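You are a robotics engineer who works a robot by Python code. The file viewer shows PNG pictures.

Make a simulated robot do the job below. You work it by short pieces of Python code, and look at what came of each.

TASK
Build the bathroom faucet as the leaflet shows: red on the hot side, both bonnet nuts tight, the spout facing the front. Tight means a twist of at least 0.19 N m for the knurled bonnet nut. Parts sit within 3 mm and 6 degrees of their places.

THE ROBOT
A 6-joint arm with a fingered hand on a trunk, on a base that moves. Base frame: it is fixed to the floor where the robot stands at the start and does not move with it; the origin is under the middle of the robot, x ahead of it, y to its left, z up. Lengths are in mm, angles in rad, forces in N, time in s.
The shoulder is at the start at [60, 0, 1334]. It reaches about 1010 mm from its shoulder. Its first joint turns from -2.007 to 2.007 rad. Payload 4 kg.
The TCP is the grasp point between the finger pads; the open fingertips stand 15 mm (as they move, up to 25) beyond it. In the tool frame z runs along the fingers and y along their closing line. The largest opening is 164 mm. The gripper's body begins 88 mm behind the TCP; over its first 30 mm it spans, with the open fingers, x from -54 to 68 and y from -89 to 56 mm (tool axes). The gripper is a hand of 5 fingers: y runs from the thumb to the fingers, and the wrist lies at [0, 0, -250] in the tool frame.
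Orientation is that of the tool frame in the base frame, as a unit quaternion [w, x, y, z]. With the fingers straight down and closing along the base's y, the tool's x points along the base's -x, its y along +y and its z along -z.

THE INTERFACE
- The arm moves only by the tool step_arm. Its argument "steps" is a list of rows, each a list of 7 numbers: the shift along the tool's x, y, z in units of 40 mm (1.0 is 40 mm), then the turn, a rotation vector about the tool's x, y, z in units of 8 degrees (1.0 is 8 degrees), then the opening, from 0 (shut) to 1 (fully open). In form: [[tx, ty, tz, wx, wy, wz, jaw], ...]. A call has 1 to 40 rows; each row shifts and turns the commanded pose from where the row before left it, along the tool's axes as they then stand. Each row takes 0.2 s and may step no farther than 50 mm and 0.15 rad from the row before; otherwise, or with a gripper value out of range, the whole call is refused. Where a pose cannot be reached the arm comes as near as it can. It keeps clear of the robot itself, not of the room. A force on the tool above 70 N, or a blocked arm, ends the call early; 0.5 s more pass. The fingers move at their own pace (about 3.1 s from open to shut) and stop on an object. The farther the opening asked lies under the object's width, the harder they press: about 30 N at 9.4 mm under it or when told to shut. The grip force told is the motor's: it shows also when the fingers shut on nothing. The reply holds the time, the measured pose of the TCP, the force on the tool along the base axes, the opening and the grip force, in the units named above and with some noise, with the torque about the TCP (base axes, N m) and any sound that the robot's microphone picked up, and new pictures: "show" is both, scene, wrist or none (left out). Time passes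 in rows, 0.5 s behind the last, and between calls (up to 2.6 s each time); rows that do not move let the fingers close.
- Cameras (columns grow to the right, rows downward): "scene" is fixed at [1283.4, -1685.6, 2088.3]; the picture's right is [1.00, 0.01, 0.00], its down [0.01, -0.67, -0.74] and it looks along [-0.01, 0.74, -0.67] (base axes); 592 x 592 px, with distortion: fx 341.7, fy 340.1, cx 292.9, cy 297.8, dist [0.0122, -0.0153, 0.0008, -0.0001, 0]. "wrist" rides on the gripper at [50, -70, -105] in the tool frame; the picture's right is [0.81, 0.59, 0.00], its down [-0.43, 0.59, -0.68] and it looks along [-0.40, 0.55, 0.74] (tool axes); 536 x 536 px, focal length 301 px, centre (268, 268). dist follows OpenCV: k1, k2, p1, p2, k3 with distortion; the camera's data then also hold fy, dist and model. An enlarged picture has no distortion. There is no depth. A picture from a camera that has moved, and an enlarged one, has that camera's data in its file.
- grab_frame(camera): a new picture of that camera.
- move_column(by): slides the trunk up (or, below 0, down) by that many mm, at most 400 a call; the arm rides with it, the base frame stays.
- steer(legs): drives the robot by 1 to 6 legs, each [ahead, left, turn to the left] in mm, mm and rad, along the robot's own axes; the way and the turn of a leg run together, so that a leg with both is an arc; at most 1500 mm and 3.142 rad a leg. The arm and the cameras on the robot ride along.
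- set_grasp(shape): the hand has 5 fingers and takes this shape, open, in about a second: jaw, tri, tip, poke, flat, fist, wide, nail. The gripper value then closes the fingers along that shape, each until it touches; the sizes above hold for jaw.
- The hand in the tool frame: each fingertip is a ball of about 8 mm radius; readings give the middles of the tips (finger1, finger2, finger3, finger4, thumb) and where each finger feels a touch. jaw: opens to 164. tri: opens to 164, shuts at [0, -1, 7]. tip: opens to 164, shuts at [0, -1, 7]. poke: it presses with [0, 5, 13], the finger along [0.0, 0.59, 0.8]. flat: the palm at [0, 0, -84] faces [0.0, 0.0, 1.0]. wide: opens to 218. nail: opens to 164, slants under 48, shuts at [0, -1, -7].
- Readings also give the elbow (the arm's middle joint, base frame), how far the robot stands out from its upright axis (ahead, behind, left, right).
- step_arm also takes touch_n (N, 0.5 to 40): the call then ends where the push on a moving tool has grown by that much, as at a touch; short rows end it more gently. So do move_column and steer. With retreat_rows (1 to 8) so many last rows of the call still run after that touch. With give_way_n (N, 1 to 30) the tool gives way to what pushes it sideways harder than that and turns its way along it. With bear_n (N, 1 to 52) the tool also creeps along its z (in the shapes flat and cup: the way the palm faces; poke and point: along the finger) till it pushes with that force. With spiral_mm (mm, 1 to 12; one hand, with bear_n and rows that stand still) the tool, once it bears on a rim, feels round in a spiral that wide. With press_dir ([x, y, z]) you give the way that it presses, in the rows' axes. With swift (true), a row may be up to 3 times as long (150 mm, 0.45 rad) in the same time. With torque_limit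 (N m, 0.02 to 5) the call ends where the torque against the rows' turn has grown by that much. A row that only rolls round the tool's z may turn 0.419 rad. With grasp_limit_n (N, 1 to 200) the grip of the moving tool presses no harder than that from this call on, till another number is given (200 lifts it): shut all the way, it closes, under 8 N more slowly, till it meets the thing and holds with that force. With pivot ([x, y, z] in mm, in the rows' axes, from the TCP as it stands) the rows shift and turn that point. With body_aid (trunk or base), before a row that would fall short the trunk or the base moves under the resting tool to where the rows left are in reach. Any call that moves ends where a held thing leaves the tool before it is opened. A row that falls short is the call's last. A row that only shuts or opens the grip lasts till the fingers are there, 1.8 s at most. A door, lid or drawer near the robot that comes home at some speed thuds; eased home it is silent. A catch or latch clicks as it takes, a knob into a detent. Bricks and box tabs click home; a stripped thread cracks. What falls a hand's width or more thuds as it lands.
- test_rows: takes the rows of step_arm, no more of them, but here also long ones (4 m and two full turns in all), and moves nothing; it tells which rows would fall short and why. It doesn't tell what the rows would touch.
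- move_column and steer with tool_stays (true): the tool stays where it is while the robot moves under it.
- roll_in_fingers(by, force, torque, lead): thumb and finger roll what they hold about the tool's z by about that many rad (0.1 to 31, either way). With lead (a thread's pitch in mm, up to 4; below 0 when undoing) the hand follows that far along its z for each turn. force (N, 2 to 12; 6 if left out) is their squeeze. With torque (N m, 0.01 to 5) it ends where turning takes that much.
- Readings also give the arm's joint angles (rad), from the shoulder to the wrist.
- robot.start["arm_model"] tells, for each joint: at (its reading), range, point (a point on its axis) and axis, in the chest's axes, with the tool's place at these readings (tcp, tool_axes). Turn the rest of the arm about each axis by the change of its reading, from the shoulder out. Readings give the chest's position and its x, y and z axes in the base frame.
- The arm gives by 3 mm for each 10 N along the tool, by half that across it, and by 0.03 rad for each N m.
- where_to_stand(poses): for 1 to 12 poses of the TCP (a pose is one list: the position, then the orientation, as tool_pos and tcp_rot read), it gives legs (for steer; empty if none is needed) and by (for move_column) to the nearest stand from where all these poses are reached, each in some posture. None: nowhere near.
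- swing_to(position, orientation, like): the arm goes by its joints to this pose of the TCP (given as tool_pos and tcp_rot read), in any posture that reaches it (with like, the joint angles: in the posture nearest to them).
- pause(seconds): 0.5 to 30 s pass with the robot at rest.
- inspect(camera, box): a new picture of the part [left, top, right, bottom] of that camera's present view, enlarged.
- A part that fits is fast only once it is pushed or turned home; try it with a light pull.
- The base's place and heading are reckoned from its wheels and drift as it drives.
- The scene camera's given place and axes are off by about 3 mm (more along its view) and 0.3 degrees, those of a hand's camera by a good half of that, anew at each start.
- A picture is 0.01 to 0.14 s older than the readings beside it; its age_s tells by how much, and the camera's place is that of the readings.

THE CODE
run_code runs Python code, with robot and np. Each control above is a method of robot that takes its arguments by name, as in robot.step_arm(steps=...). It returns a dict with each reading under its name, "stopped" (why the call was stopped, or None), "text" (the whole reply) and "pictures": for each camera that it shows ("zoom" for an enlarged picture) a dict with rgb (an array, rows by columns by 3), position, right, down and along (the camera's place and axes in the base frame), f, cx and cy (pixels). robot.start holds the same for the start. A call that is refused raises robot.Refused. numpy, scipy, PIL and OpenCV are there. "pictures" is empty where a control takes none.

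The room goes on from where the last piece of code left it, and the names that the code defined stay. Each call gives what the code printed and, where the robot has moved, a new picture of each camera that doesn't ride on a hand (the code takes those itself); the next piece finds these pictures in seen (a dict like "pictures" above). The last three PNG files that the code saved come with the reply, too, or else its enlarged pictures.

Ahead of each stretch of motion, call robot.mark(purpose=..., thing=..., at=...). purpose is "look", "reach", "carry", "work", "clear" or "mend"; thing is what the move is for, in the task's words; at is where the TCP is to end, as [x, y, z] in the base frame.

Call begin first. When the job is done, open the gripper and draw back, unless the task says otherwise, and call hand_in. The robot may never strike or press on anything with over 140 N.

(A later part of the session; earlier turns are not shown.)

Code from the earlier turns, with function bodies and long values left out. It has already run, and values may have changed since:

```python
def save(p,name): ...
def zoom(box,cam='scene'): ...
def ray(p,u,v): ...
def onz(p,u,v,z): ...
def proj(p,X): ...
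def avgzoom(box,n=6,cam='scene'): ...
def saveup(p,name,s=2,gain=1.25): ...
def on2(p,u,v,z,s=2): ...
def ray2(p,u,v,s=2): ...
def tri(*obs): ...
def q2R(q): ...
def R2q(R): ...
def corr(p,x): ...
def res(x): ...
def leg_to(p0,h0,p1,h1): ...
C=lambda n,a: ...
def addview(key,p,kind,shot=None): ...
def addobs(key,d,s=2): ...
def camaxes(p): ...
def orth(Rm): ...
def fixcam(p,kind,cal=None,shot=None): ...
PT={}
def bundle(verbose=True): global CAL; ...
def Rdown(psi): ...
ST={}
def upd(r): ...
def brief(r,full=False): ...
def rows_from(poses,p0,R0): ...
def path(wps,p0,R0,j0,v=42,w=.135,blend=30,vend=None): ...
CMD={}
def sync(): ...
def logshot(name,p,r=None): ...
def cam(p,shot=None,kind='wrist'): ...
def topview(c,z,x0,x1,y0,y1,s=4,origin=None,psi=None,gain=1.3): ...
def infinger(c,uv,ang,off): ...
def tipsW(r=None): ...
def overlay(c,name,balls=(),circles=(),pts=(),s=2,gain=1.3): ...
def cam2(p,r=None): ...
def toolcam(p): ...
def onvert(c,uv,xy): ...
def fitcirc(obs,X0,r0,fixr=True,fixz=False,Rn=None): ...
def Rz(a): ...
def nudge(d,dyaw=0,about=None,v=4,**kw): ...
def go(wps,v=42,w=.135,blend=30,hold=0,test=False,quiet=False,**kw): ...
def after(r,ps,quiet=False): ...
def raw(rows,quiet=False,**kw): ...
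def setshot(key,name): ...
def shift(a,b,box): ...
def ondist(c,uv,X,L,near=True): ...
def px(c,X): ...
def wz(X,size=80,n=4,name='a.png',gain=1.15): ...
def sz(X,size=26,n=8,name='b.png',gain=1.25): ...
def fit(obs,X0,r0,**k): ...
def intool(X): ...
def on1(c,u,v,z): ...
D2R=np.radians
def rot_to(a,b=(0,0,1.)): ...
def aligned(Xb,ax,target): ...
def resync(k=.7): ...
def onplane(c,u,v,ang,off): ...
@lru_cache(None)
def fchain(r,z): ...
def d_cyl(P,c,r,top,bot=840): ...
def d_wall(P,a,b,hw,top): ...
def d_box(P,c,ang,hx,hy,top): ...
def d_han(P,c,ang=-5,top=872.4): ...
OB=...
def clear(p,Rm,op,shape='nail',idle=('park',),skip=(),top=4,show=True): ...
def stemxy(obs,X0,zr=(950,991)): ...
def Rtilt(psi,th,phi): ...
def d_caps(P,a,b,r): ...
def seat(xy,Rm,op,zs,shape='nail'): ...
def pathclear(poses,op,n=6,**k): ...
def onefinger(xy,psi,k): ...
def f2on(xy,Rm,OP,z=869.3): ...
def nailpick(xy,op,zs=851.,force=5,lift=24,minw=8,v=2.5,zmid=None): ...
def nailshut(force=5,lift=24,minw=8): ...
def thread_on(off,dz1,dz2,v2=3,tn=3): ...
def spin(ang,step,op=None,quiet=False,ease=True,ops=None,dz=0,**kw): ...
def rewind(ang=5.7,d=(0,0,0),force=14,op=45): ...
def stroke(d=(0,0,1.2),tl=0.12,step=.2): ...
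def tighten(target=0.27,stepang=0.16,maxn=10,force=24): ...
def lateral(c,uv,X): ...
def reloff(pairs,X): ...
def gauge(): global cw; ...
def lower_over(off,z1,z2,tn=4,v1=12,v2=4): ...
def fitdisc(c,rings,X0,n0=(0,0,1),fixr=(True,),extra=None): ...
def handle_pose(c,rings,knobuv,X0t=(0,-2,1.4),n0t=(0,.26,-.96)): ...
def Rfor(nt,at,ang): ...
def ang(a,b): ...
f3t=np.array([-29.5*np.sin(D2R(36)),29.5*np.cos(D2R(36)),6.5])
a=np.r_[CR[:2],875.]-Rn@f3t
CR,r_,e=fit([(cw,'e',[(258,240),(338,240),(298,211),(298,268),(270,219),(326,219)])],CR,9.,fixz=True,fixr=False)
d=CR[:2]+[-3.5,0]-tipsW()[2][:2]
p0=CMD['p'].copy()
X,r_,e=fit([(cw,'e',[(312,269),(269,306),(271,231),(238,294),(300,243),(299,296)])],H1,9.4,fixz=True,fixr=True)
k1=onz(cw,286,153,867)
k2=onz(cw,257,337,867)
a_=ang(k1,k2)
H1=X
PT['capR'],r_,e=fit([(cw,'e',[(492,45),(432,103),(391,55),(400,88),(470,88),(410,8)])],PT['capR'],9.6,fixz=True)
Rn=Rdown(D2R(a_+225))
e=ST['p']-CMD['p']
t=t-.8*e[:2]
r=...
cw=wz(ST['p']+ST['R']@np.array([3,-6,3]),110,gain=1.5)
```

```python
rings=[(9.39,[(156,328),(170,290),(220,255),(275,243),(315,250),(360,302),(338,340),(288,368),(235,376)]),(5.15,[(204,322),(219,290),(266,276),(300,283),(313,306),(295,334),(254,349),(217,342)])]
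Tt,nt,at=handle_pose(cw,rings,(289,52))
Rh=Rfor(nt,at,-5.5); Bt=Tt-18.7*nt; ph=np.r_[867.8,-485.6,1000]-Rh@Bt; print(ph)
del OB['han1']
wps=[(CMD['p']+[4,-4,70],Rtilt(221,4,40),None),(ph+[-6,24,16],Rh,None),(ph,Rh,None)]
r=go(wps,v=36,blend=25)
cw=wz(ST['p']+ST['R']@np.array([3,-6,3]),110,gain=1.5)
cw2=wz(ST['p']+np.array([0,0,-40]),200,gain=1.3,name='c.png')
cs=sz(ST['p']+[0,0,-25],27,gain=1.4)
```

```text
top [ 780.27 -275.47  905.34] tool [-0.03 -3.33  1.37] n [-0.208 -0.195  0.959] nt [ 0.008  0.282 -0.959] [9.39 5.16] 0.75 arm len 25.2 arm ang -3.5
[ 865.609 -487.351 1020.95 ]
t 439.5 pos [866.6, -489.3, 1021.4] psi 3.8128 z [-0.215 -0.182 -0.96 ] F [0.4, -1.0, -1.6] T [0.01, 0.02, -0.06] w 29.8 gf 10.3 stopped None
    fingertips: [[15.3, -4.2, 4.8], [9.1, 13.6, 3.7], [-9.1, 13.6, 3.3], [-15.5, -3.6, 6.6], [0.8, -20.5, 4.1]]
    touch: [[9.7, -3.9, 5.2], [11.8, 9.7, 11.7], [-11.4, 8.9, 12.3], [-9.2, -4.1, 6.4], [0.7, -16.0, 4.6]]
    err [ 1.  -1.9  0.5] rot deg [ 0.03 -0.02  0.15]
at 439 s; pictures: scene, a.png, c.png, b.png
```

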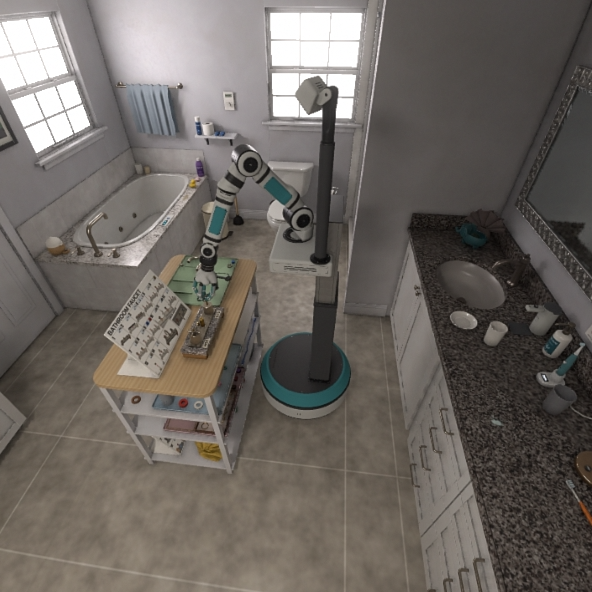

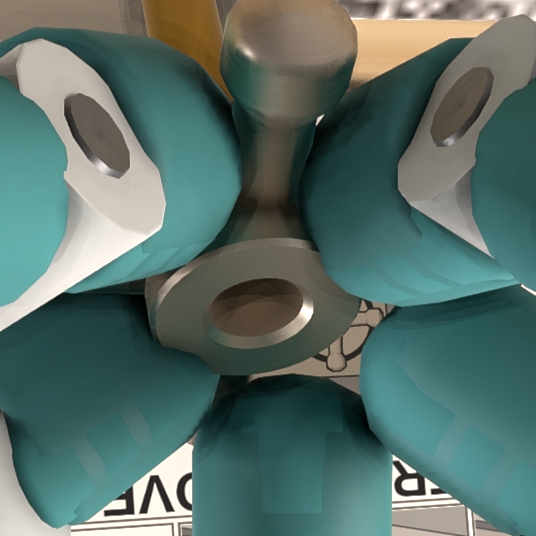

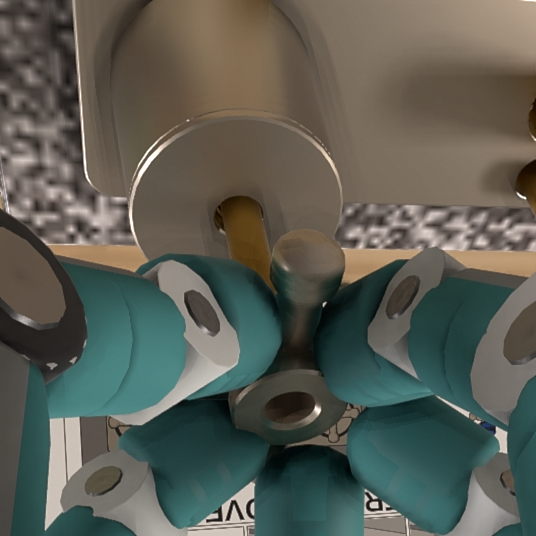

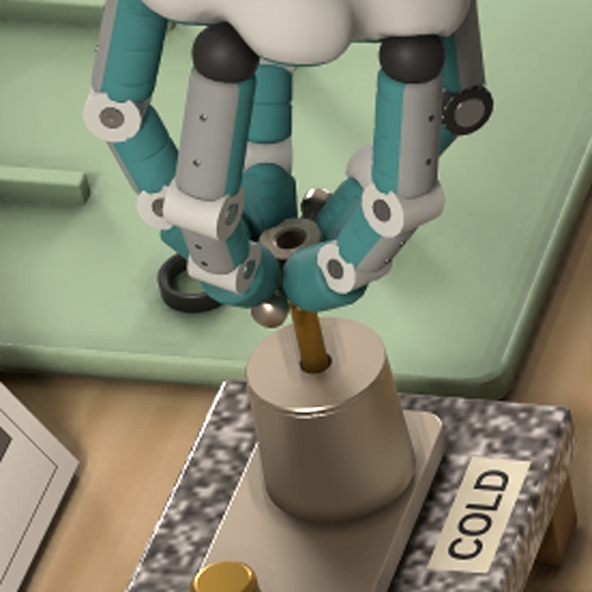

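```python
rings=[(9.39,[(157,328),(170,291),(220,256),(275,245),(312,251),(360,301),(338,339),(288,367),(235,374)]),(5.15,[(205,322),(220,291),(266,277),(300,283),(313,306),(295,333),(254,348),(218,342)])]
Tt,nt,at=handle_pose(cw,rings,(289,55))
Xt=ST['p']+ST['R']@Tt; n=ST['R']@nt
off,A,b=reloff([(cw2,(289,407),(241,214)),(cs,(290,238),(315,361))],ST['p']); print(off)
print('stem',stemxy([(cw2,(241,214)),(cw2,(252,262)),(cs,(315,361)),(cs,(305,318))],[867.5,-485.5]),'bottom',Xt-18.7*n)
off=off+18.7*n[:2]*.7; print(off)
if np.linalg.norm(off)<5: r=thread_on(list(off),5.0,38,v2=3,tn=4)
cw=wz(ST['p']+ST['R']@np.array([3,-6,3]),150,gain=1.4)
cs=sz(ST['p']+[0,0,-10],27,gain=1.4)
```

```text
top [ 868.23 -487.67 1018.7 ] tool [-0.27 -2.96  1.94] n [-0.017  0.004  1.   ] nt [-0.005  0.292 -0.956] [9.39 5.14] 0.77 arm len 25.3 arm ang -5.0
[-1.409  1.326]
stem (array([ 867.237, -486.197]), array([-0.13,  0.13, -0.03,  0.03])) bottom [ 868.546 -487.743 1000.006]
[-1.626  1.376]
want [ 864.974 -487.924]
t 440.7 pos [865.4, -487.0, 1017.7] psi 3.8163 z [-0.216 -0.184 -0.959] F [0.0, -0.9, -0.9] T [0.02, 0.01, -0.01] w 29.8 gf 10.0 stopped None
    fingertips: [[15.3, -4.2, 4.8], [9.1, 13.6, 3.7], [-9.1, 13.6, 3.3], [-15.5, -3.6, 6.6], [0.8, -20.5, 4.1]]
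    touch: [[9.7, -3.2, 5.4], [12.2, 9.0, 12.4], [-11.0, 8.5, 12.1], [-8.8, -4.1, 5.8], [0.1, -16.2, 5.6]]
    err [ 1.4 -1.   1.8] rot deg [-0.06  0.06  0.37]
rest [-0.426 -0.924]
t 443.9 pos [864.2, -488.0, 985.8] psi 3.8163 z [-0.216 -0.184 -0.959] F [0.7, 0.2, 0.3] T [0.01, 0.01, 0.0] w 30.5 gf 7.6 stopped stopped in row 14: the force on the tool changed by as much as was asked; the commanded pose now lies on the row's line, as far along as the tool got
    fingertips: [[15.3, -4.2, 4.8], [9.1, 13.6, 3.7], [-8.5, 12.1, 3.3], [-15.5, -3.6, 6.6], [0.8, -20.5, 4.1]]
    touch: [[10.3, -4.2, 4.8], [12.4, 8.9, 11.8], [-12.1, 8.8, 12.0], [-9.0, -4.2, 7.0], [0.0, -15.5, 6.0]]
    stopped in row 14: the force on the tool changed by as much as was asked; the commanded pose now lies on the row's line, as far along as the tool got
    err [ 0.6 -1.3  0. ] rot deg [-0.06  0.06  0.37]
at 444 s; pictures: scene, a.png, b.png
```

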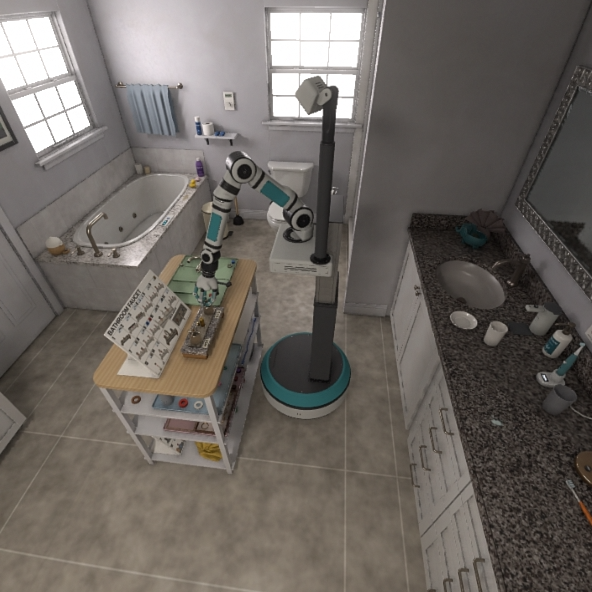

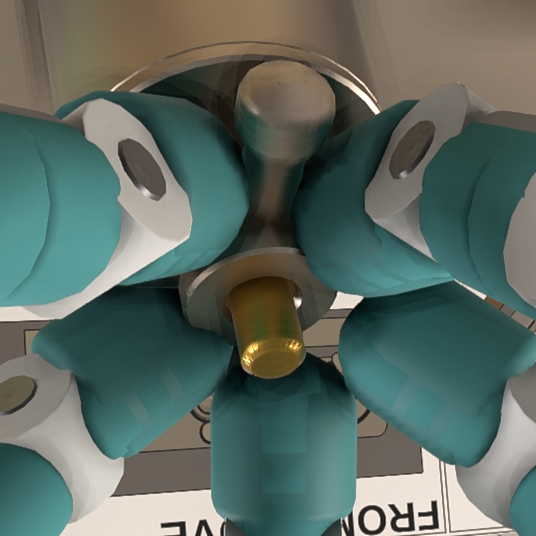

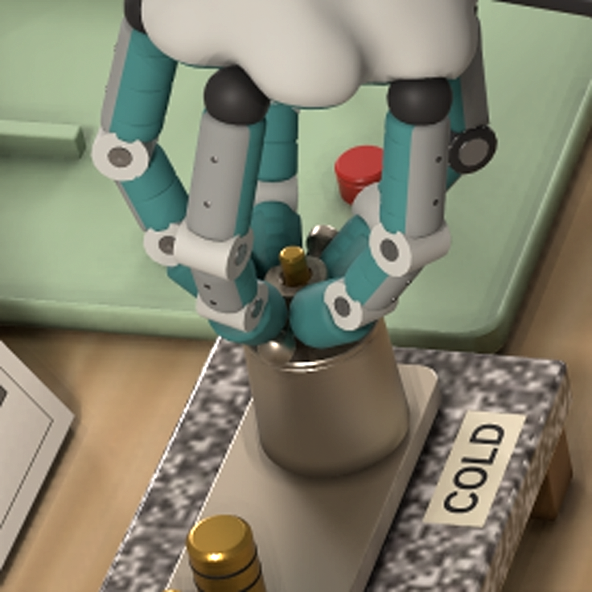

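```python
robot.mark(purpose='clear',thing='handle',at=[865,-487,1020])
r=raw([((0,0,1.2),None,34),((0,0,3),None,34),((0,0,6),None,36),((0,0,12),None,36),((0,0,12),None,36)],quiet=True)
CR=PT['capR']; Rn=Rdown(D2R(222)); print(clear(np.r_[CR[:2],870],Rn,30,'jaw',skip=('capR','floor')))
robot.mark(purpose='reach',thing='red cap',at=[831,-301,870])
r=go([(CMD['p']+[0,6,8],None,34),(np.r_[CR[:2]+[3,-20],1000],Rtilt(222,4,40),31),(np.r_[CR[:2],890],Rn,31)],v=36,blend=25)
cw=wz(CR,150)
cs=sz(np.array([867.5,-486,980]),27,gain=1.4)
```

```text
[(13.4, 'oring', 'f3-m'), (24.3, 'rim+x', 'f1-m'), (30.1, 'rim-y', 'f2-m'), (43.6, 'rod', 'f4-p')]
t 447.9 pos [831.7, -303.5, 889.5] psi 3.8763 z [-0.001 -0.002 -1.   ] F [0.1, 0.5, -0.9] T [-0.03, -0.03, 0.0] w 30.7 gf 0.0 stopped None
    fingertips: [[22.0, -7.9, 6.3], [13.6, 18.5, 7.2], [-13.4, 19.1, 6.8], [-22.2, -6.7, 6.8], [-0.4, -24.0, 7.8]]
    err [ 0.5 -2.2 -0.5] rot deg [-0.1   0.05  0.1 ]
at 448 s; pictures: scene, a.png, b.png
```

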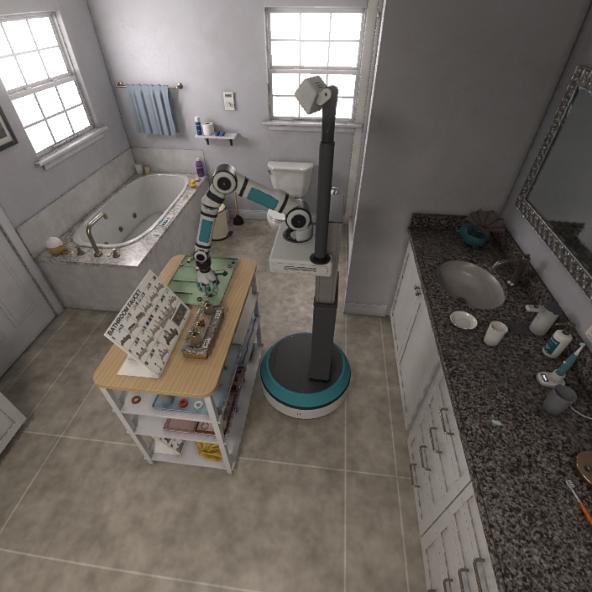

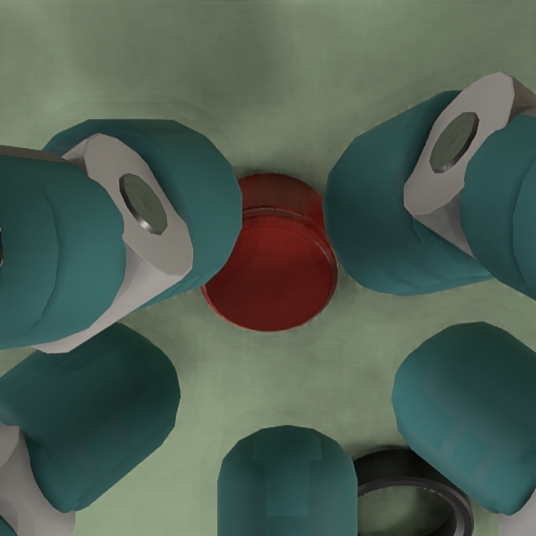

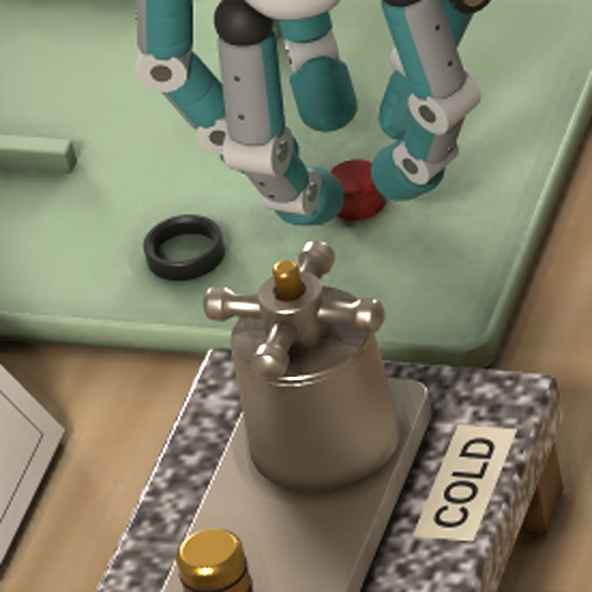

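```python
print('cold handle',ang(onz(cs,368,315,977),onz(cs,218,302,977)),ang(onz(cs,316,256,977),onz(cs,269,359,977)))
X,r_,e=fit([(cw,'e',[(337,275),(270,331),(272,217),(206,295),(320,312),(318,235)])],[*CR[:2],866],9.6,fixz=True); print(X,r_,e,intool(X)); CR=X
r=nailpick(CR,30,zs=866,v=3,zmid=882)
if r['stopped'] and ST['p'][2]<873:
    r=nailshut(force=7)
cw=wz(ST['p']+np.array([0,0,-4]),120,gain=1.4)
```

```text
cold handle -6.3 84.1
[ 830.247 -301.625  866.   ] 9.6 0.49 [-2.384 -0.222 23.498]
t 450.4 pos [829.9, -302.4, 869.2] psi 3.8763 z [-0.003 -0.001 -1.   ] F [0.0, 1.1, 0.6] T [0.01, 0.01, -0.03] w 30.8 gf 0.1 stopped stopped in row 10: the force on the tool changed by as much as was asked; the commanded pose now lies on the row's line, as far along as the tool got
    fingertips: [[22.0, -7.9, 6.3], [14.2, 18.1, 7.3], [-13.4, 19.1, 6.8], [-22.2, -6.7, 6.8], [0.1, -22.9, 7.5]]
    touch: [-, -, -, [-19.6, -8.9, 16.8], -]
    stopped in row 10: the force on the tool changed by as much as was asked; the commanded pose now lies on the row's line, as far along as the tool got
    err [ 0.  -2.3  0. ] rot deg [-0.06  0.15  0.1 ]
t 452.1 pos [829.8, -302.9, 869.2] psi 3.8764 z [-0.005 -0.002 -1.   ] F [-0.6, -0.6, 2.8] T [0.01, 0.0, -0.02] w 14.4 gf 7.0 stopped None
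    mean force: [-0.13, 0.14, 2.03]
    fingertips: [[15.7, -4.7, 5.4], [9.0, 13.3, 6.3], [-8.9, 12.0, 6.5], [-14.2, -5.8, 7.3], [0.0, -14.9, 5.3]]
    touch: [[11.0, -3.0, 5.3], [6.0, 8.0, 5.9], [-6.4, 8.2, 8.5], [-8.6, -3.3, 8.5], [0.6, -9.9, 5.5]]
    err [-0.1 -2.8  0. ] rot deg [-0.12  0.3   0.1 ]
t 453.3 pos [830.7, -301.4, 899.1] psi 3.8764 z [-0.005 -0.002 -1.   ] F [0.3, 1.0, 0.4] T [0.03, -0.02, -0.01] w 14.3 gf 7.0 stopped None
    fingertips: [[16.1, -6.0, 6.2], [9.6, 13.5, 6.8], [-8.9, 12.0, 6.5], [-14.1, -4.0, 6.8], [0.0, -14.9, 5.3]]
    touch: [[9.6, -2.5, 6.0], [7.2, 8.0, 6.3], [-5.4, 7.3, 6.8], [-8.8, -2.2, 7.5], [-0.5, -10.5, 6.2]]
    err [0.9 1.5 0.9] rot deg [0. 0. 0.]
at 453 s; pictures: scene, a.png
```

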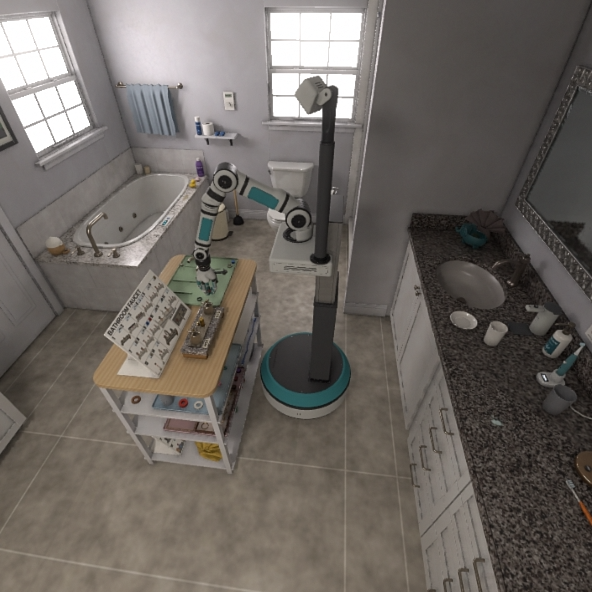

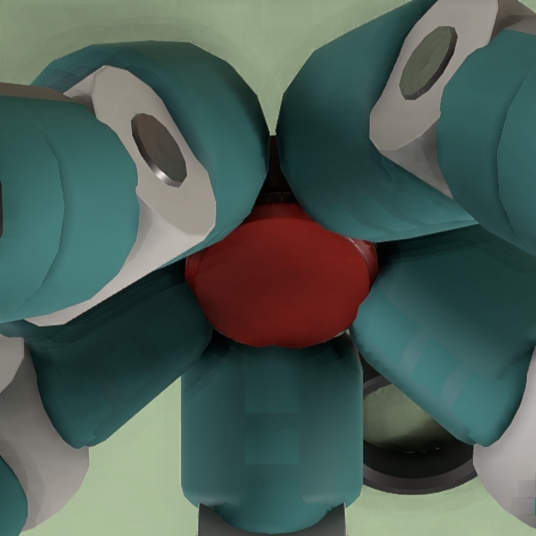

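```python
X,r_,e=fit([(cw,'e',[(188,265),(282,349),(282,204),(377,265),(215,325),(348,328)])],ST['p']+[0,0,-3.5],9.6,fixz=False); print(X,e,intool(X))
del OB['capR']
robot.mark(purpose='carry',thing='red cap',at=[849,-675.3,999])
Rn=Rdown(D2R(222))
r=go([(np.array([833,-320,1005.]),Rn,None),(np.array([858,-450,1035.]),Rn,None),(np.array([849.5,-665,1030.]),Rn,None),(np.array([849.3,-675,1015.]),Rn,None)],v=42,blend=25)
cw=wz(ST['p']+np.array([0,0,-22]),170,gain=1.4)
cs=sz(ST['p']+[0,0,-20],27,gain=1.4)
```

```text
[ 830.413 -302.932  896.329] 0.89 [0.95  1.225 2.775]
t 456.2 pos [849.8, -675.3, 1013.6] psi 3.8782 z [ 0.008  0.003 -1.   ] F [0.4, -0.1, 0.1] T [0.01, 0.01, 0.02] w 14.3 gf 6.9 stopped None
    fingertips: [[16.1, -4.4, 6.2], [9.6, 13.5, 6.8], [-8.9, 12.0, 6.5], [-14.1, -4.0, 6.8], [0.0, -14.9, 5.3]]
    touch: [[10.2, -2.7, 5.8], [6.8, 7.4, 5.9], [-6.2, 7.8, 6.3], [-8.3, -2.0, 6.7], [-0.2, -9.2, 5.8]]
    err [ 0.5 -0.3 -1.4] rot deg [ 0.17 -0.45  0.2 ]
at 456 s; pictures: scene, a.png, b.png
```

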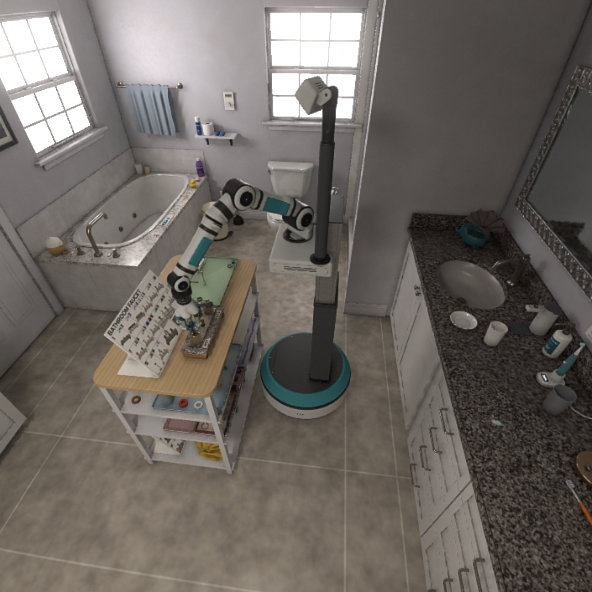

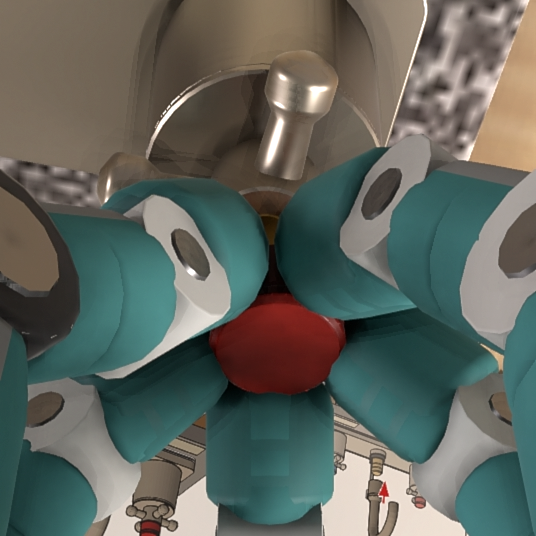

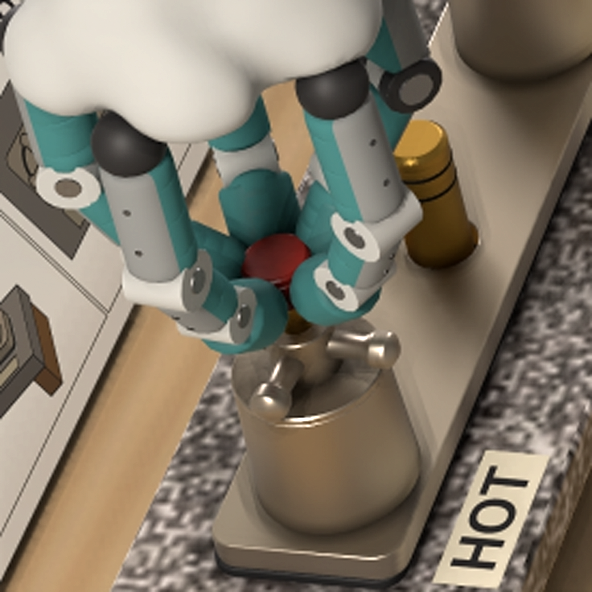

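```python
off,A,b=reloff([(cw,(278,342),(268,215)),(cs,(276,256),(296,325))],ST['p']); print(off)
Xc=ST['p']+ST['R']@np.array([0.95,1.2,9]); print('abs',np.array([848.7,-675.4])-Xc[:2])
off=.6*off+.4*(np.array([848.7,-675.4])-Xc[:2])
r=thread_on(list(off),3.5,16,v2=2,tn=4)
cw=wz(ST['p']+np.array([0,0,-22]),170,gain=1.4)
cs=sz(ST['p']+[0,0,-20],27,gain=1.4)
```

```text
[-0.577  1.573]
abs [-0.921  1.382]
want [ 849.085 -673.803]
t 457.2 pos [848.1, -672.5, 1010.0] psi 3.8737 z [ 0.008  0.003 -1.   ] F [0.2, 0.0, -0.7] T [0.0, 0.0, 0.0] w 14.3 gf 6.9 stopped None
    fingertips: [[16.1, -4.4, 6.2], [9.6, 13.5, 6.8], [-8.9, 12.0, 6.5], [-14.1, -4.0, 6.8], [0.0, -14.9, 5.3]]
    touch: [[10.4, -2.4, 5.9], [6.7, 7.8, 5.7], [-5.6, 8.1, 6.7], [-8.6, -1.9, 6.1], [-0.3, -9.5, 5.4]]
    err [-0.5  1.  -1.5] rot deg [ 0.17 -0.45 -0.05]
rest [ 0.985 -1.303]
t 459.6 pos [848.3, -674.8, 998.4] psi 3.8737 z [ 0.007  0.001 -1.   ] F [-0.7, -0.7, 1.9] T [-0.02, 0.01, -0.01] w 14.4 gf 7.0 stopped stopped in row 9: the force on the tool changed by as much as was asked; the commanded pose now lies on the row's line, as far along as the tool got
    fingertips: [[16.1, -4.4, 6.2], [9.0, 13.3, 6.4], [-8.9, 12.0, 6.5], [-14.1, -4.0, 6.8], [0.0, -14.9, 5.3]]
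    touch: [[11.2, -3.4, 6.4], [6.9, 7.2, 6.3], [-5.9, 8.0, 6.5], [-9.0, -1.2, 7.3], [1.1, -10.2, 5.9]]
    heard: snap
    stopped in row 9: the force on the tool changed by as much as was asked; the commanded pose now lies on the row's line, as far along as the tool got
    err [-1.1 -0.3  0. ] rot deg [ 0.07 -0.41 -0.05]
at 460 s; pictures: scene, a.png, b.png
```

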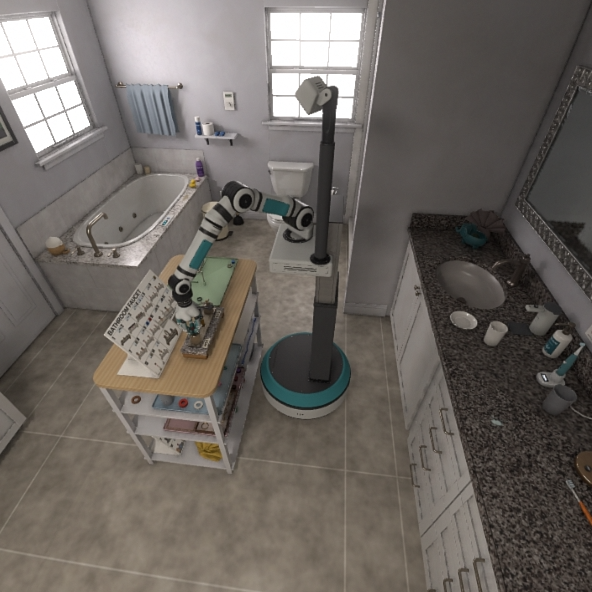

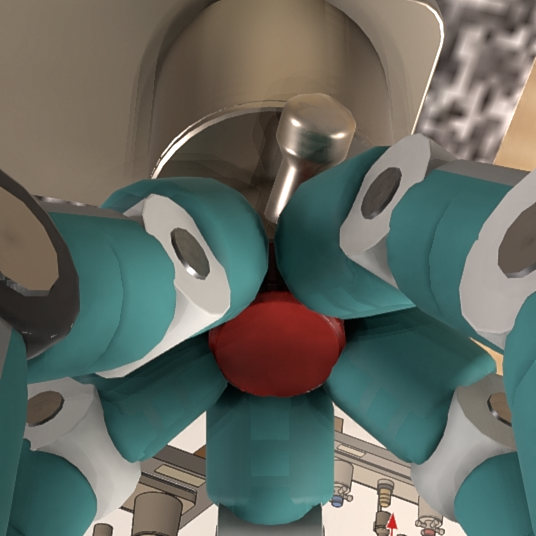

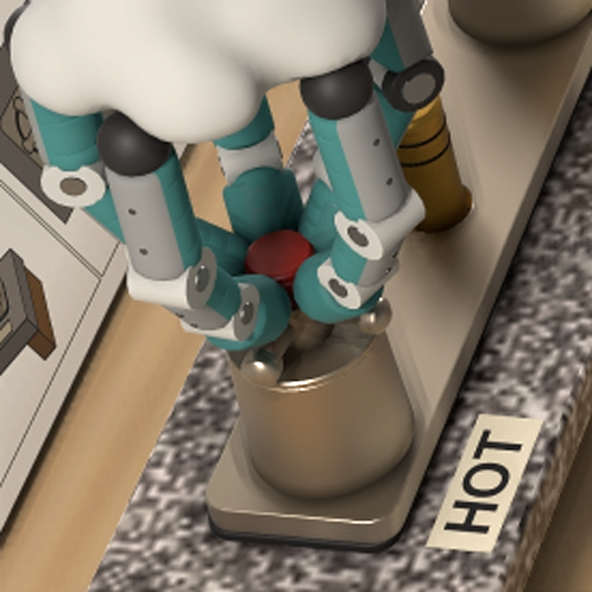

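```python
robot.mark(purpose='work',thing='red cap',at=[848.5,-675,1000])
def pull(h=4,tn=3.5):
    z0=ST['p'][2]; r=raw([((0,0,1.),None,None)]*h,touch_n=tn); print('rose',ST['p'][2]-z0); return r
r=pull(5,4)
cw=wz(ST['p']+np.array([0,0,-22]),170,gain=1.4)
```

```text
t 461.1 pos [847.3, -672.9, 998.4] psi 3.8737 z [ 0.007  0.001 -1.   ] F [0.3, -0.3, -1.4] T [-0.01, 0.03, 0.01] w 14.3 gf 7.1 stopped stopped in row 5: the force on the tool changed by as much as was asked; the commanded pose now lies on the row's line, as far along as the tool got
    fingertips: [[16.1, -4.4, 6.2], [9.0, 13.3, 6.4], [-8.9, 12.0, 6.5], [-14.4, -5.0, 7.3], [0.0, -14.9, 5.3]]
    touch: [[10.9, -3.2, 5.9], [7.1, 8.0, 5.2], [-5.5, 7.3, 7.3], [-7.1, -2.5, 6.3], [1.0, -10.0, 6.5]]
    stopped in row 5: the force on the tool changed by as much as was asked; the commanded pose now lies on the row's line, as far along as the tool got
    err [-2.1  1.6  0. ] rot deg [ 0.07 -0.41 -0.05]
rose 0.0
at 461 s; pictures: scene, a.png
```

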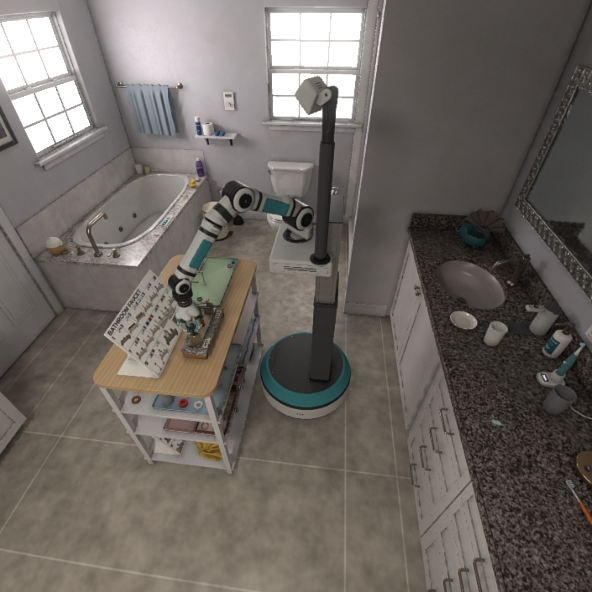

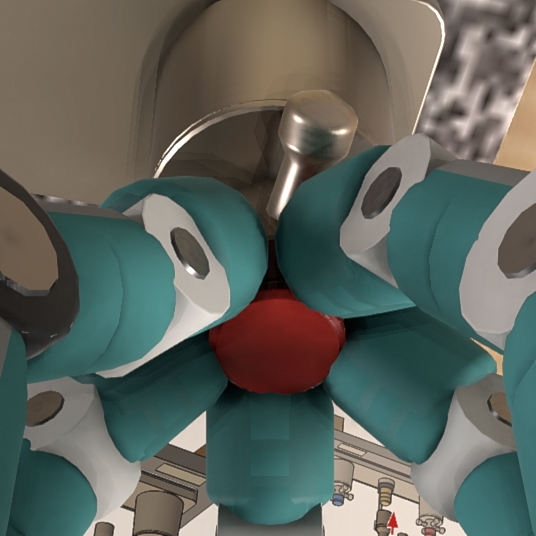

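```python
robot.mark(purpose='clear',thing='red cap',at=[848,-674,1030])
r=raw([((0,0,0.5),None,21),((0,0,3),None,22),((0,0,8),None,24),((0,0,14),None,26)],quiet=True)
CB=PT['capB']; Rn=Rdown(D2R(222))
robot.mark(purpose='reach',thing='blue cap',at=[907,14,870])
r=go([(CMD['p']+[0,8,12],None,26),(np.array([880,-420,1035.]),Rn,26),(np.r_[CB[:2]+[-3,-30],960],Rn,26),(np.r_[CB[:2]+[-1,-2],905],Rn,26)],v=42,blend=25)
cw=wz(CB,260)
cs=sz(np.array([895,5,862]),27,gain=1.3)
cs1=sz(np.array([849,-675,980]),27,name='c.png')
```

```text
t 468.0 pos [906.0, 12.6, 908.6] psi 3.8737 z [ 0.006 -0.001 -1.   ] F [0.1, -0.3, -0.7] T [-0.01, -0.03, 0.02] w 26.2 gf 0.1 stopped None
    fingertips: [[19.8, -6.8, 5.4], [12.7, 17.2, 6.8], [-11.9, 16.6, 6.0], [-18.9, -6.9, 7.0], [-0.3, -20.3, 5.7]]
    err [-0.5  0.2  3.6] rot deg [-0.04 -0.36 -0.05]
at 468 s; pictures: scene, a.png, b.png, c.png
```

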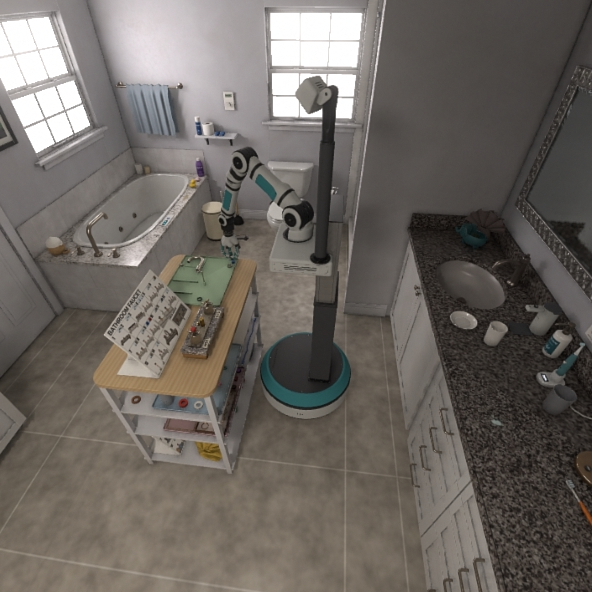

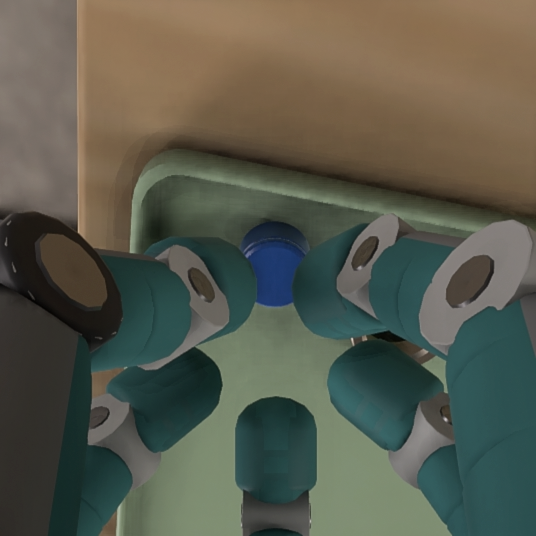

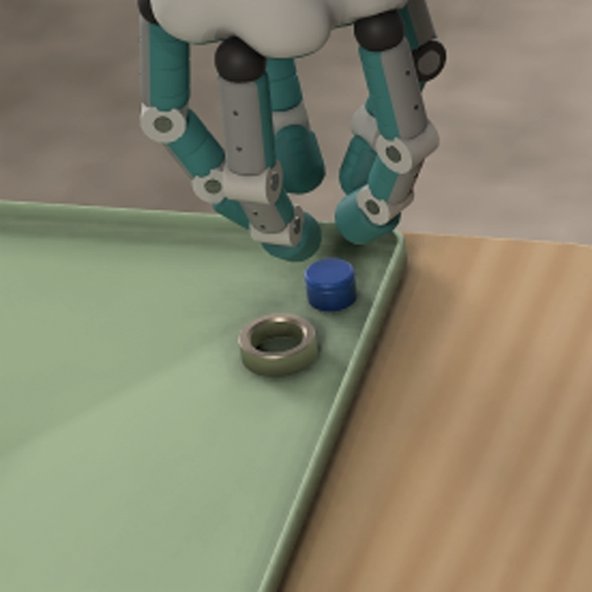

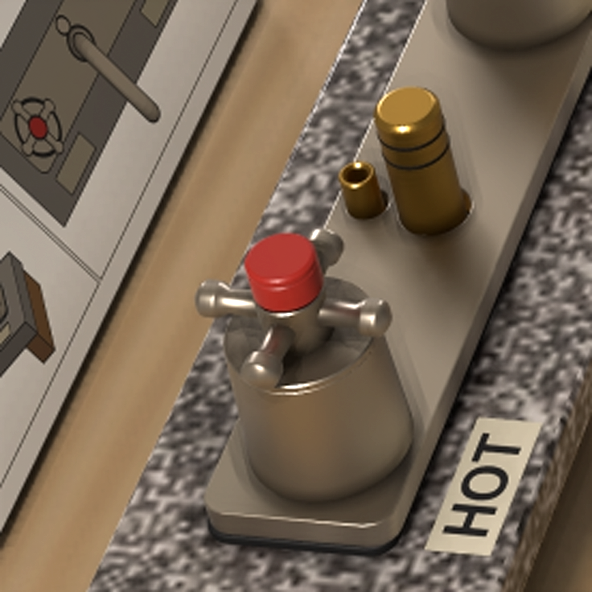

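```python
print('hot handle',ang(onz(cs1,373,317,977),onz(cs1,212,298,977)),ang(onz(cs1,325,245,977),onz(cs1,262,368,977)))
X,r_,e=fit([(cw,'c',(274,275)),(cs,'c',(330,271))],CB,9.6); print('cap',X,e)
X2,r_,e=fit([(cw,'e',[(274,306),(274,243),(252,255),(296,255),(257,298),(292,298)])],[*CB[:2],866],9.6,fixz=True); print('cap w',X2,e)
print('ring',onz(cs,277,335,863.5),np.linalg.norm(onz(cs,238,337,863.5)-onz(cs,316,333,863.5)))
print('+x rim top inner',[onz(cw,*q,863.7).round(1) for q in [(200,176),(300,197),(480,234)]],'outer',[onz(cw,*q,863).round(1) for q in [(210,153),(330,177),(500,212)]])
print('+y rim inner',[onz(cw,*q,863.7).round(1) for q in [(141,215),(128,500)]],'outer',[onz(cw,*q,863).round(1) for q in [(133,215),(117,500)]])
print('scene +x rim top',[onz(cs,*q,863.7).round(1) for q in [(398,262),(340,395),(268,575)]])
```

```text
hot handle -8.0 81.7
cap [907.465  12.681 868.932] 1.76
cap w [905.616  12.509 866.   ] 6.52
ring [892.079 -24.022 863.5  ] 30.526648372649234
+x rim top inner [array([929.8,  33. , 863.7]), array([927. ,   8.2, 863.7]), array([921.9, -39.5, 863.7])] outer [array([935.3,  30.8, 863. ]), array([932.5,   1.5, 863. ]), array([927.9, -43. , 863. ])]
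+y rim inner [array([918.3,  47.8, 863.7]), array([804.2,  57.6, 863.7])] outer [array([917.8,  49.9, 863. ]), array([802.9,  61.9, 863. ])]
scene +x rim top [array([933.1,  25.8, 863.7]), array([922.7, -63.3, 863.7]), array([ 912. , -175.2,  863.7])]
at 468 s; pictures: none, as the robot has not moved
```

```python
OB['rim+x']=lambda P:d_wall(P,(890,-386),(934.3,50),2.5,863.7)
OB['rim+y']=lambda P:d_wall(P,(934,48),(600,82),2.5,863.7)
OB['ring']=lambda P:d_cyl(P,PT['ring'],15.2,863.5)
CB=np.array([906.3,12.5,866.]); Rn=Rdown(D2R(212))
print(clear([*CB[:2],876],Rn,17,'jaw',skip=('capB',)),clear([881,14,870],Rn,26,'jaw',skip=('capB','floor')))
resync(.8)
r=go([(np.r_[CB[:2],888],Rn,17)],v=7,hold=1)
cw=wz(CB,150,gain=1.3)
```

```text
[(1.4, 'ring', 'f2-d'), (1.5, 'rim+x', 'f1-d'), (7.5, 'floor', 'th-d'), (10.3, 'rim+y', 'f4-d')] [(1.1, 'ring', 'f1-d'), (3.9, 'rim+y', 'f4-d'), (13.3, 'rim+x', 'f1-m'), (93.6, 'spout', 'f3-p')]
t 469.7 pos [908.4, 13.8, 886.6] psi 3.6974 z [ 0.001  0.006 -1.   ] F [-0.4, -0.2, 0.1] T [0.01, 0.04, 0.0] w 20.2 gf 7.1 stopped None
    fingertips: [[13.4, -3.8, 4.3], [7.7, 11.6, 4.6], [-7.9, 11.2, 4.8], [-12.5, -4.7, 4.7], [-0.2, -15.5, 5.4]]
    err [ 2.1  1.3 -1.4] rot deg [ 0.36 -0.07 -0.15]
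at 470 s; pictures: scene, a.png
```

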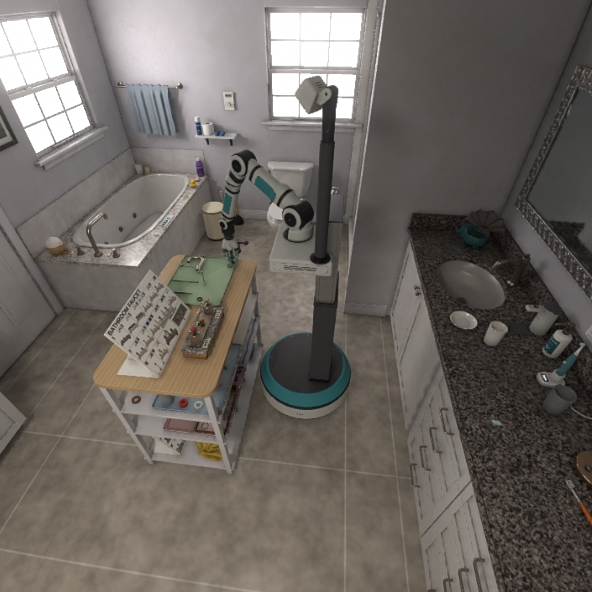

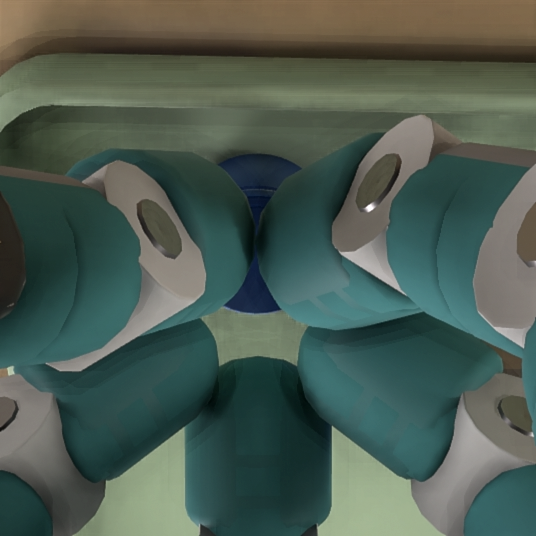

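```python
X2,r_,e=fit([(cw,'e',[(258,313),(232,309),(280,310),(258,196)])],[*CB[:2],866],9.6,fixz=True); print('cap w',X2,e)
d=.5*(CB[:2]+X2[:2])-ST['p'][:2]; print(d); p0=CMD['p'].copy()
r=go([(p0+np.r_[d,-4],None,None),(p0+np.r_[d,-15],None,None)],v=2.5,blend=2,touch_n=3)
if r['stopped'] and ST['p'][2]>874:
    robot.mark(purpose='work',thing='blue cap',at=[880,14,878])
    r=go([(CMD['p']+[-26,1.5,0],None,None)],v=5,bear_n=2.5)
    robot.mark(purpose='reach',thing='blue cap',at=[880,14,870])
    r=raw([((0,0,2.5),None,22),((0,0,1.5),None,27),(None,None,27)])
cw=wz(np.array([880,14,866]),170,gain=1.3)
cs=sz(np.array([885,5,862]),27,gain=1.3)
```

```text
cap w [908.195  13.892 866.   ] 0.98
[-1.153 -0.604]
t 471.7 pos [906.3, 11.0, 876.6] psi 3.6992 z [ 0.005  0.004 -1.   ] F [0.3, 0.5, 1.3] T [0.03, -0.05, -0.03] w 16.3 gf 0.1 stopped stopped in row 8: the force on the tool changed by as much as was asked; the commanded pose now lies on the row's line, as far along as the tool got
    fingertips: [[17.0, -5.6, 7.3], [8.7, 13.2, 6.9], [-8.9, 13.1, 7.4], [-16.2, -4.4, 5.5], [0.4, -17.2, 6.7]]
    touch: [-, -, -, -, [0.0, -10.8, 10.9]]
    stopped in row 8: the force on the tool changed by as much as was asked; the commanded pose now lies on the row's line, as far along as the tool got
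    err [ 1.2 -0.9  0. ] rot deg [ 0.25 -0.27 -0.05]
t 473.5 pos [879.9, 13.4, 873.9] psi 3.6974 z [ 0.005  0.004 -1.   ] F [-0.2, -0.3, 2.1] T [-0.01, -0.02, -0.01] w 17.1 gf 0.0 stopped None
    fingertips: [[15.8, -5.0, 6.0], [9.7, 12.7, 6.8], [-9.8, 13.0, 7.2], [-16.2, -4.4, 5.5], [0.4, -17.2, 6.7]]
    touch: [[9.4, -3.2, 9.9], -, [-6.3, 7.8, 8.9], [-10.5, -3.0, 9.6], [-0.6, -9.9, 10.0]]
    err [ 0.8  0.  -2.7] rot deg [ 0.25 -0.27 -0.15]
t 474.5 pos [881.7, 12.6, 878.2] psi 3.6974 z [ 0.005  0.004 -1.   ] F [0.5, 0.2, 0.4] T [0.0, -0.04, -0.03] w 26.3 gf 0.0 stopped None
    fingertips: [[19.4, -6.2, 5.7], [13.4, 17.2, 7.1], [-11.5, 16.7, 7.4], [-20.0, -6.8, 6.8], [0.0, -22.0, 6.5]]
    err [ 2.6 -0.8 -2.4] rot deg [ 0.25 -0.27 -0.15]
at 475 s; pictures: scene, a.png, b.png
```

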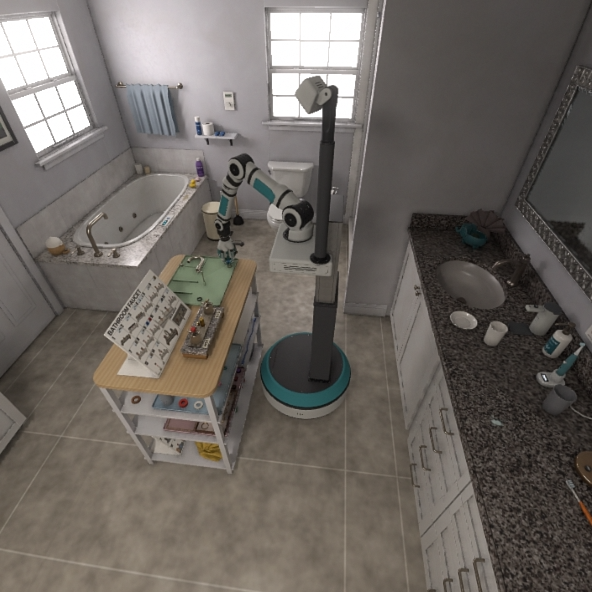

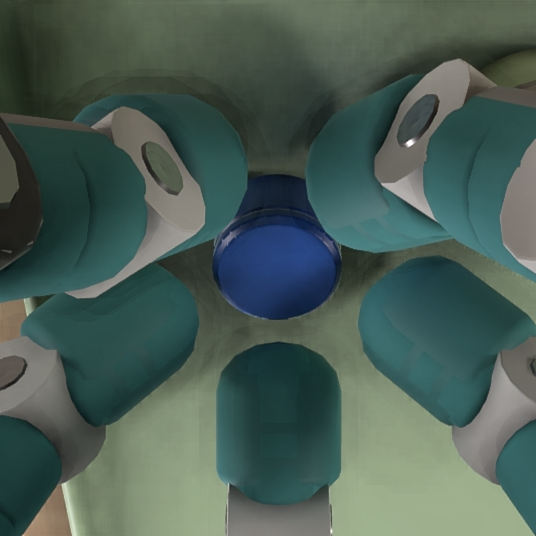

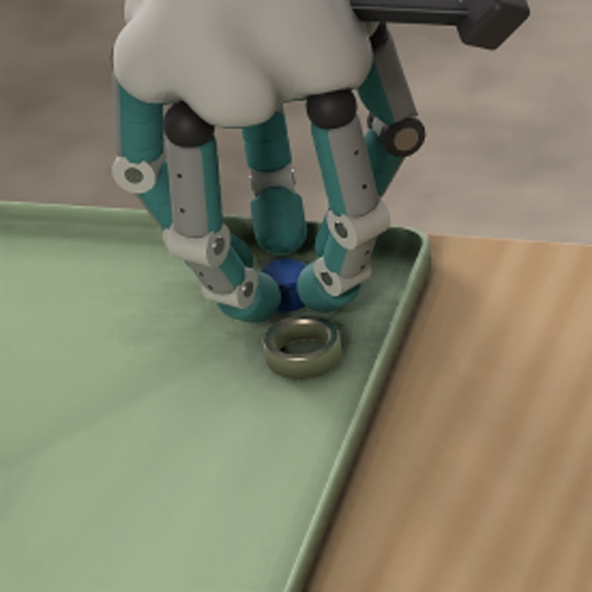

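```python
X,r_,e=fit([(cw,'e',[(340,268),(277,319),(277,219),(214,268),(232,305),(322,305)])],[880,14,866],9.6,fixz=True); print(X,r_,e,intool(X)); CB=X
resync(1.)
r=nailpick(CB,26,zs=865,v=2.5,zmid=875)
if r['stopped'] and ST['p'][2]<872:
    r=nailshut(force=7,lift=8)
    if r['finger_force']>4 and 'touch:' in r['text']:
        del OB['capB']
        robot.mark(purpose='carry',thing='blue cap',at=[867.5,-485.7,999])
        Rn=Rdown(D2R(222))
        r=go([(CMD['p']+[0,-10,70],None,None),(np.array([872,-330,1030.]),Rn,None),(np.array([868,-475,1030.]),Rn,None),(np.array([868,-485.3,1015.]),Rn,None)],v=42,blend=25)
cw=wz(ST['p']+np.array([0,0,-22]),170,gain=1.4)
cs=sz(ST['p']+[0,0,-20],27,gain=1.4)
```

```text
[879.249  12.694 866.   ] 9.6 0.52 [-1.359  2.108 12.189]
t 476.4 pos [878.5, 14.6, 870.5] psi 3.6947 z [ 0.004  0.003 -1.   ] F [-0.6, -0.4, 0.1] T [0.03, 0.03, -0.03] w 25.7 gf 0.1 stopped stopped in row 7: the force on the tool changed by as much as was asked; the commanded pose now lies on the row's line, as far along as the tool got
    fingertips: [[19.4, -6.2, 5.7], [11.9, 17.1, 6.9], [-12.4, 16.8, 5.9], [-19.7, -6.2, 6.5], [-0.1, -21.3, 7.2]]
    touch: [-, [9.7, 17.5, 15.3], -, -, -]
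    stopped in row 7: the force on the tool changed by as much as was asked; the commanded pose now lies on the row's line, as far along as the tool got
    err [-0.7  1.9  0. ] rot deg [-0.1   0.06 -0.16]
t 478.0 pos [878.3, 13.0, 869.7] psi 3.6974 z [ 0.003  0.005 -1.   ] F [0.1, -1.2, 4.8] T [-0.01, 0.03, 0.02] w 15.2 gf 6.6 stopped None
    mean force: [0.03, -0.26, 2.19]
    fingertips: [[15.4, -5.4, 6.4], [10.2, 12.8, 6.0], [-9.1, 12.1, 6.1], [-14.0, -4.0, 5.6], [0.0, -14.7, 6.7]]
    touch: [[10.2, -4.7, 5.6], [6.3, 9.2, 6.6], [-4.9, 8.7, 8.4], [-8.7, -1.9, 6.3], [1.2, -9.5, 7.2]]
    err [-0.9  0.3 -0.8] rot deg [0.06 0.1  0.  ]
t 478.8 pos [877.0, 13.1, 881.3] psi 3.6974 z [ 0.003  0.005 -1.   ] F [0.1, -0.5, 0.7] T [-0.03, 0.01, -0.04] w 15.2 gf 7.3 stopped None
    fingertips: [[15.4, -5.4, 6.4], [10.2, 12.8, 6.0], [-9.1, 12.1, 6.1], [-14.0, -4.0, 5.6], [0.0, -14.7, 6.7]]
    touch: [[10.1, -4.0, 6.3], [5.6, 8.5, 6.3], [-4.8, 8.6, 6.2], [-9.6, -2.4, 6.6], [0.2, -9.2, 6.0]]
    err [-1.3  0.1 -1.4] rot deg [0. 0. 0.]
t 483.0 pos [868.7, -482.5, 1015.4] psi 3.8737 z [ 0.003 -0.003 -1.   ] F [0.9, -0.6, -1.0] T [0.02, 0.01, 0.01] w 16.0 gf 7.0 stopped None
    fingertips: [[15.4, -5.4, 6.4], [10.2, 12.8, 6.0], [-6.9, 12.9, 5.9], [-14.0, -4.0, 5.6], [0.0, -14.7, 6.7]]
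    touch: [[10.7, -3.8, 5.9], [5.7, 9.0, 6.3], [-4.6, 9.6, 5.9], [-9.2, -2.5, 6.1], [1.2, -9.3, 6.5]]
    err [0.7 2.8 0.4] rot deg [-0.2  -0.16 -0.05]
at 483 s; pictures: scene, a.png, b.png
```

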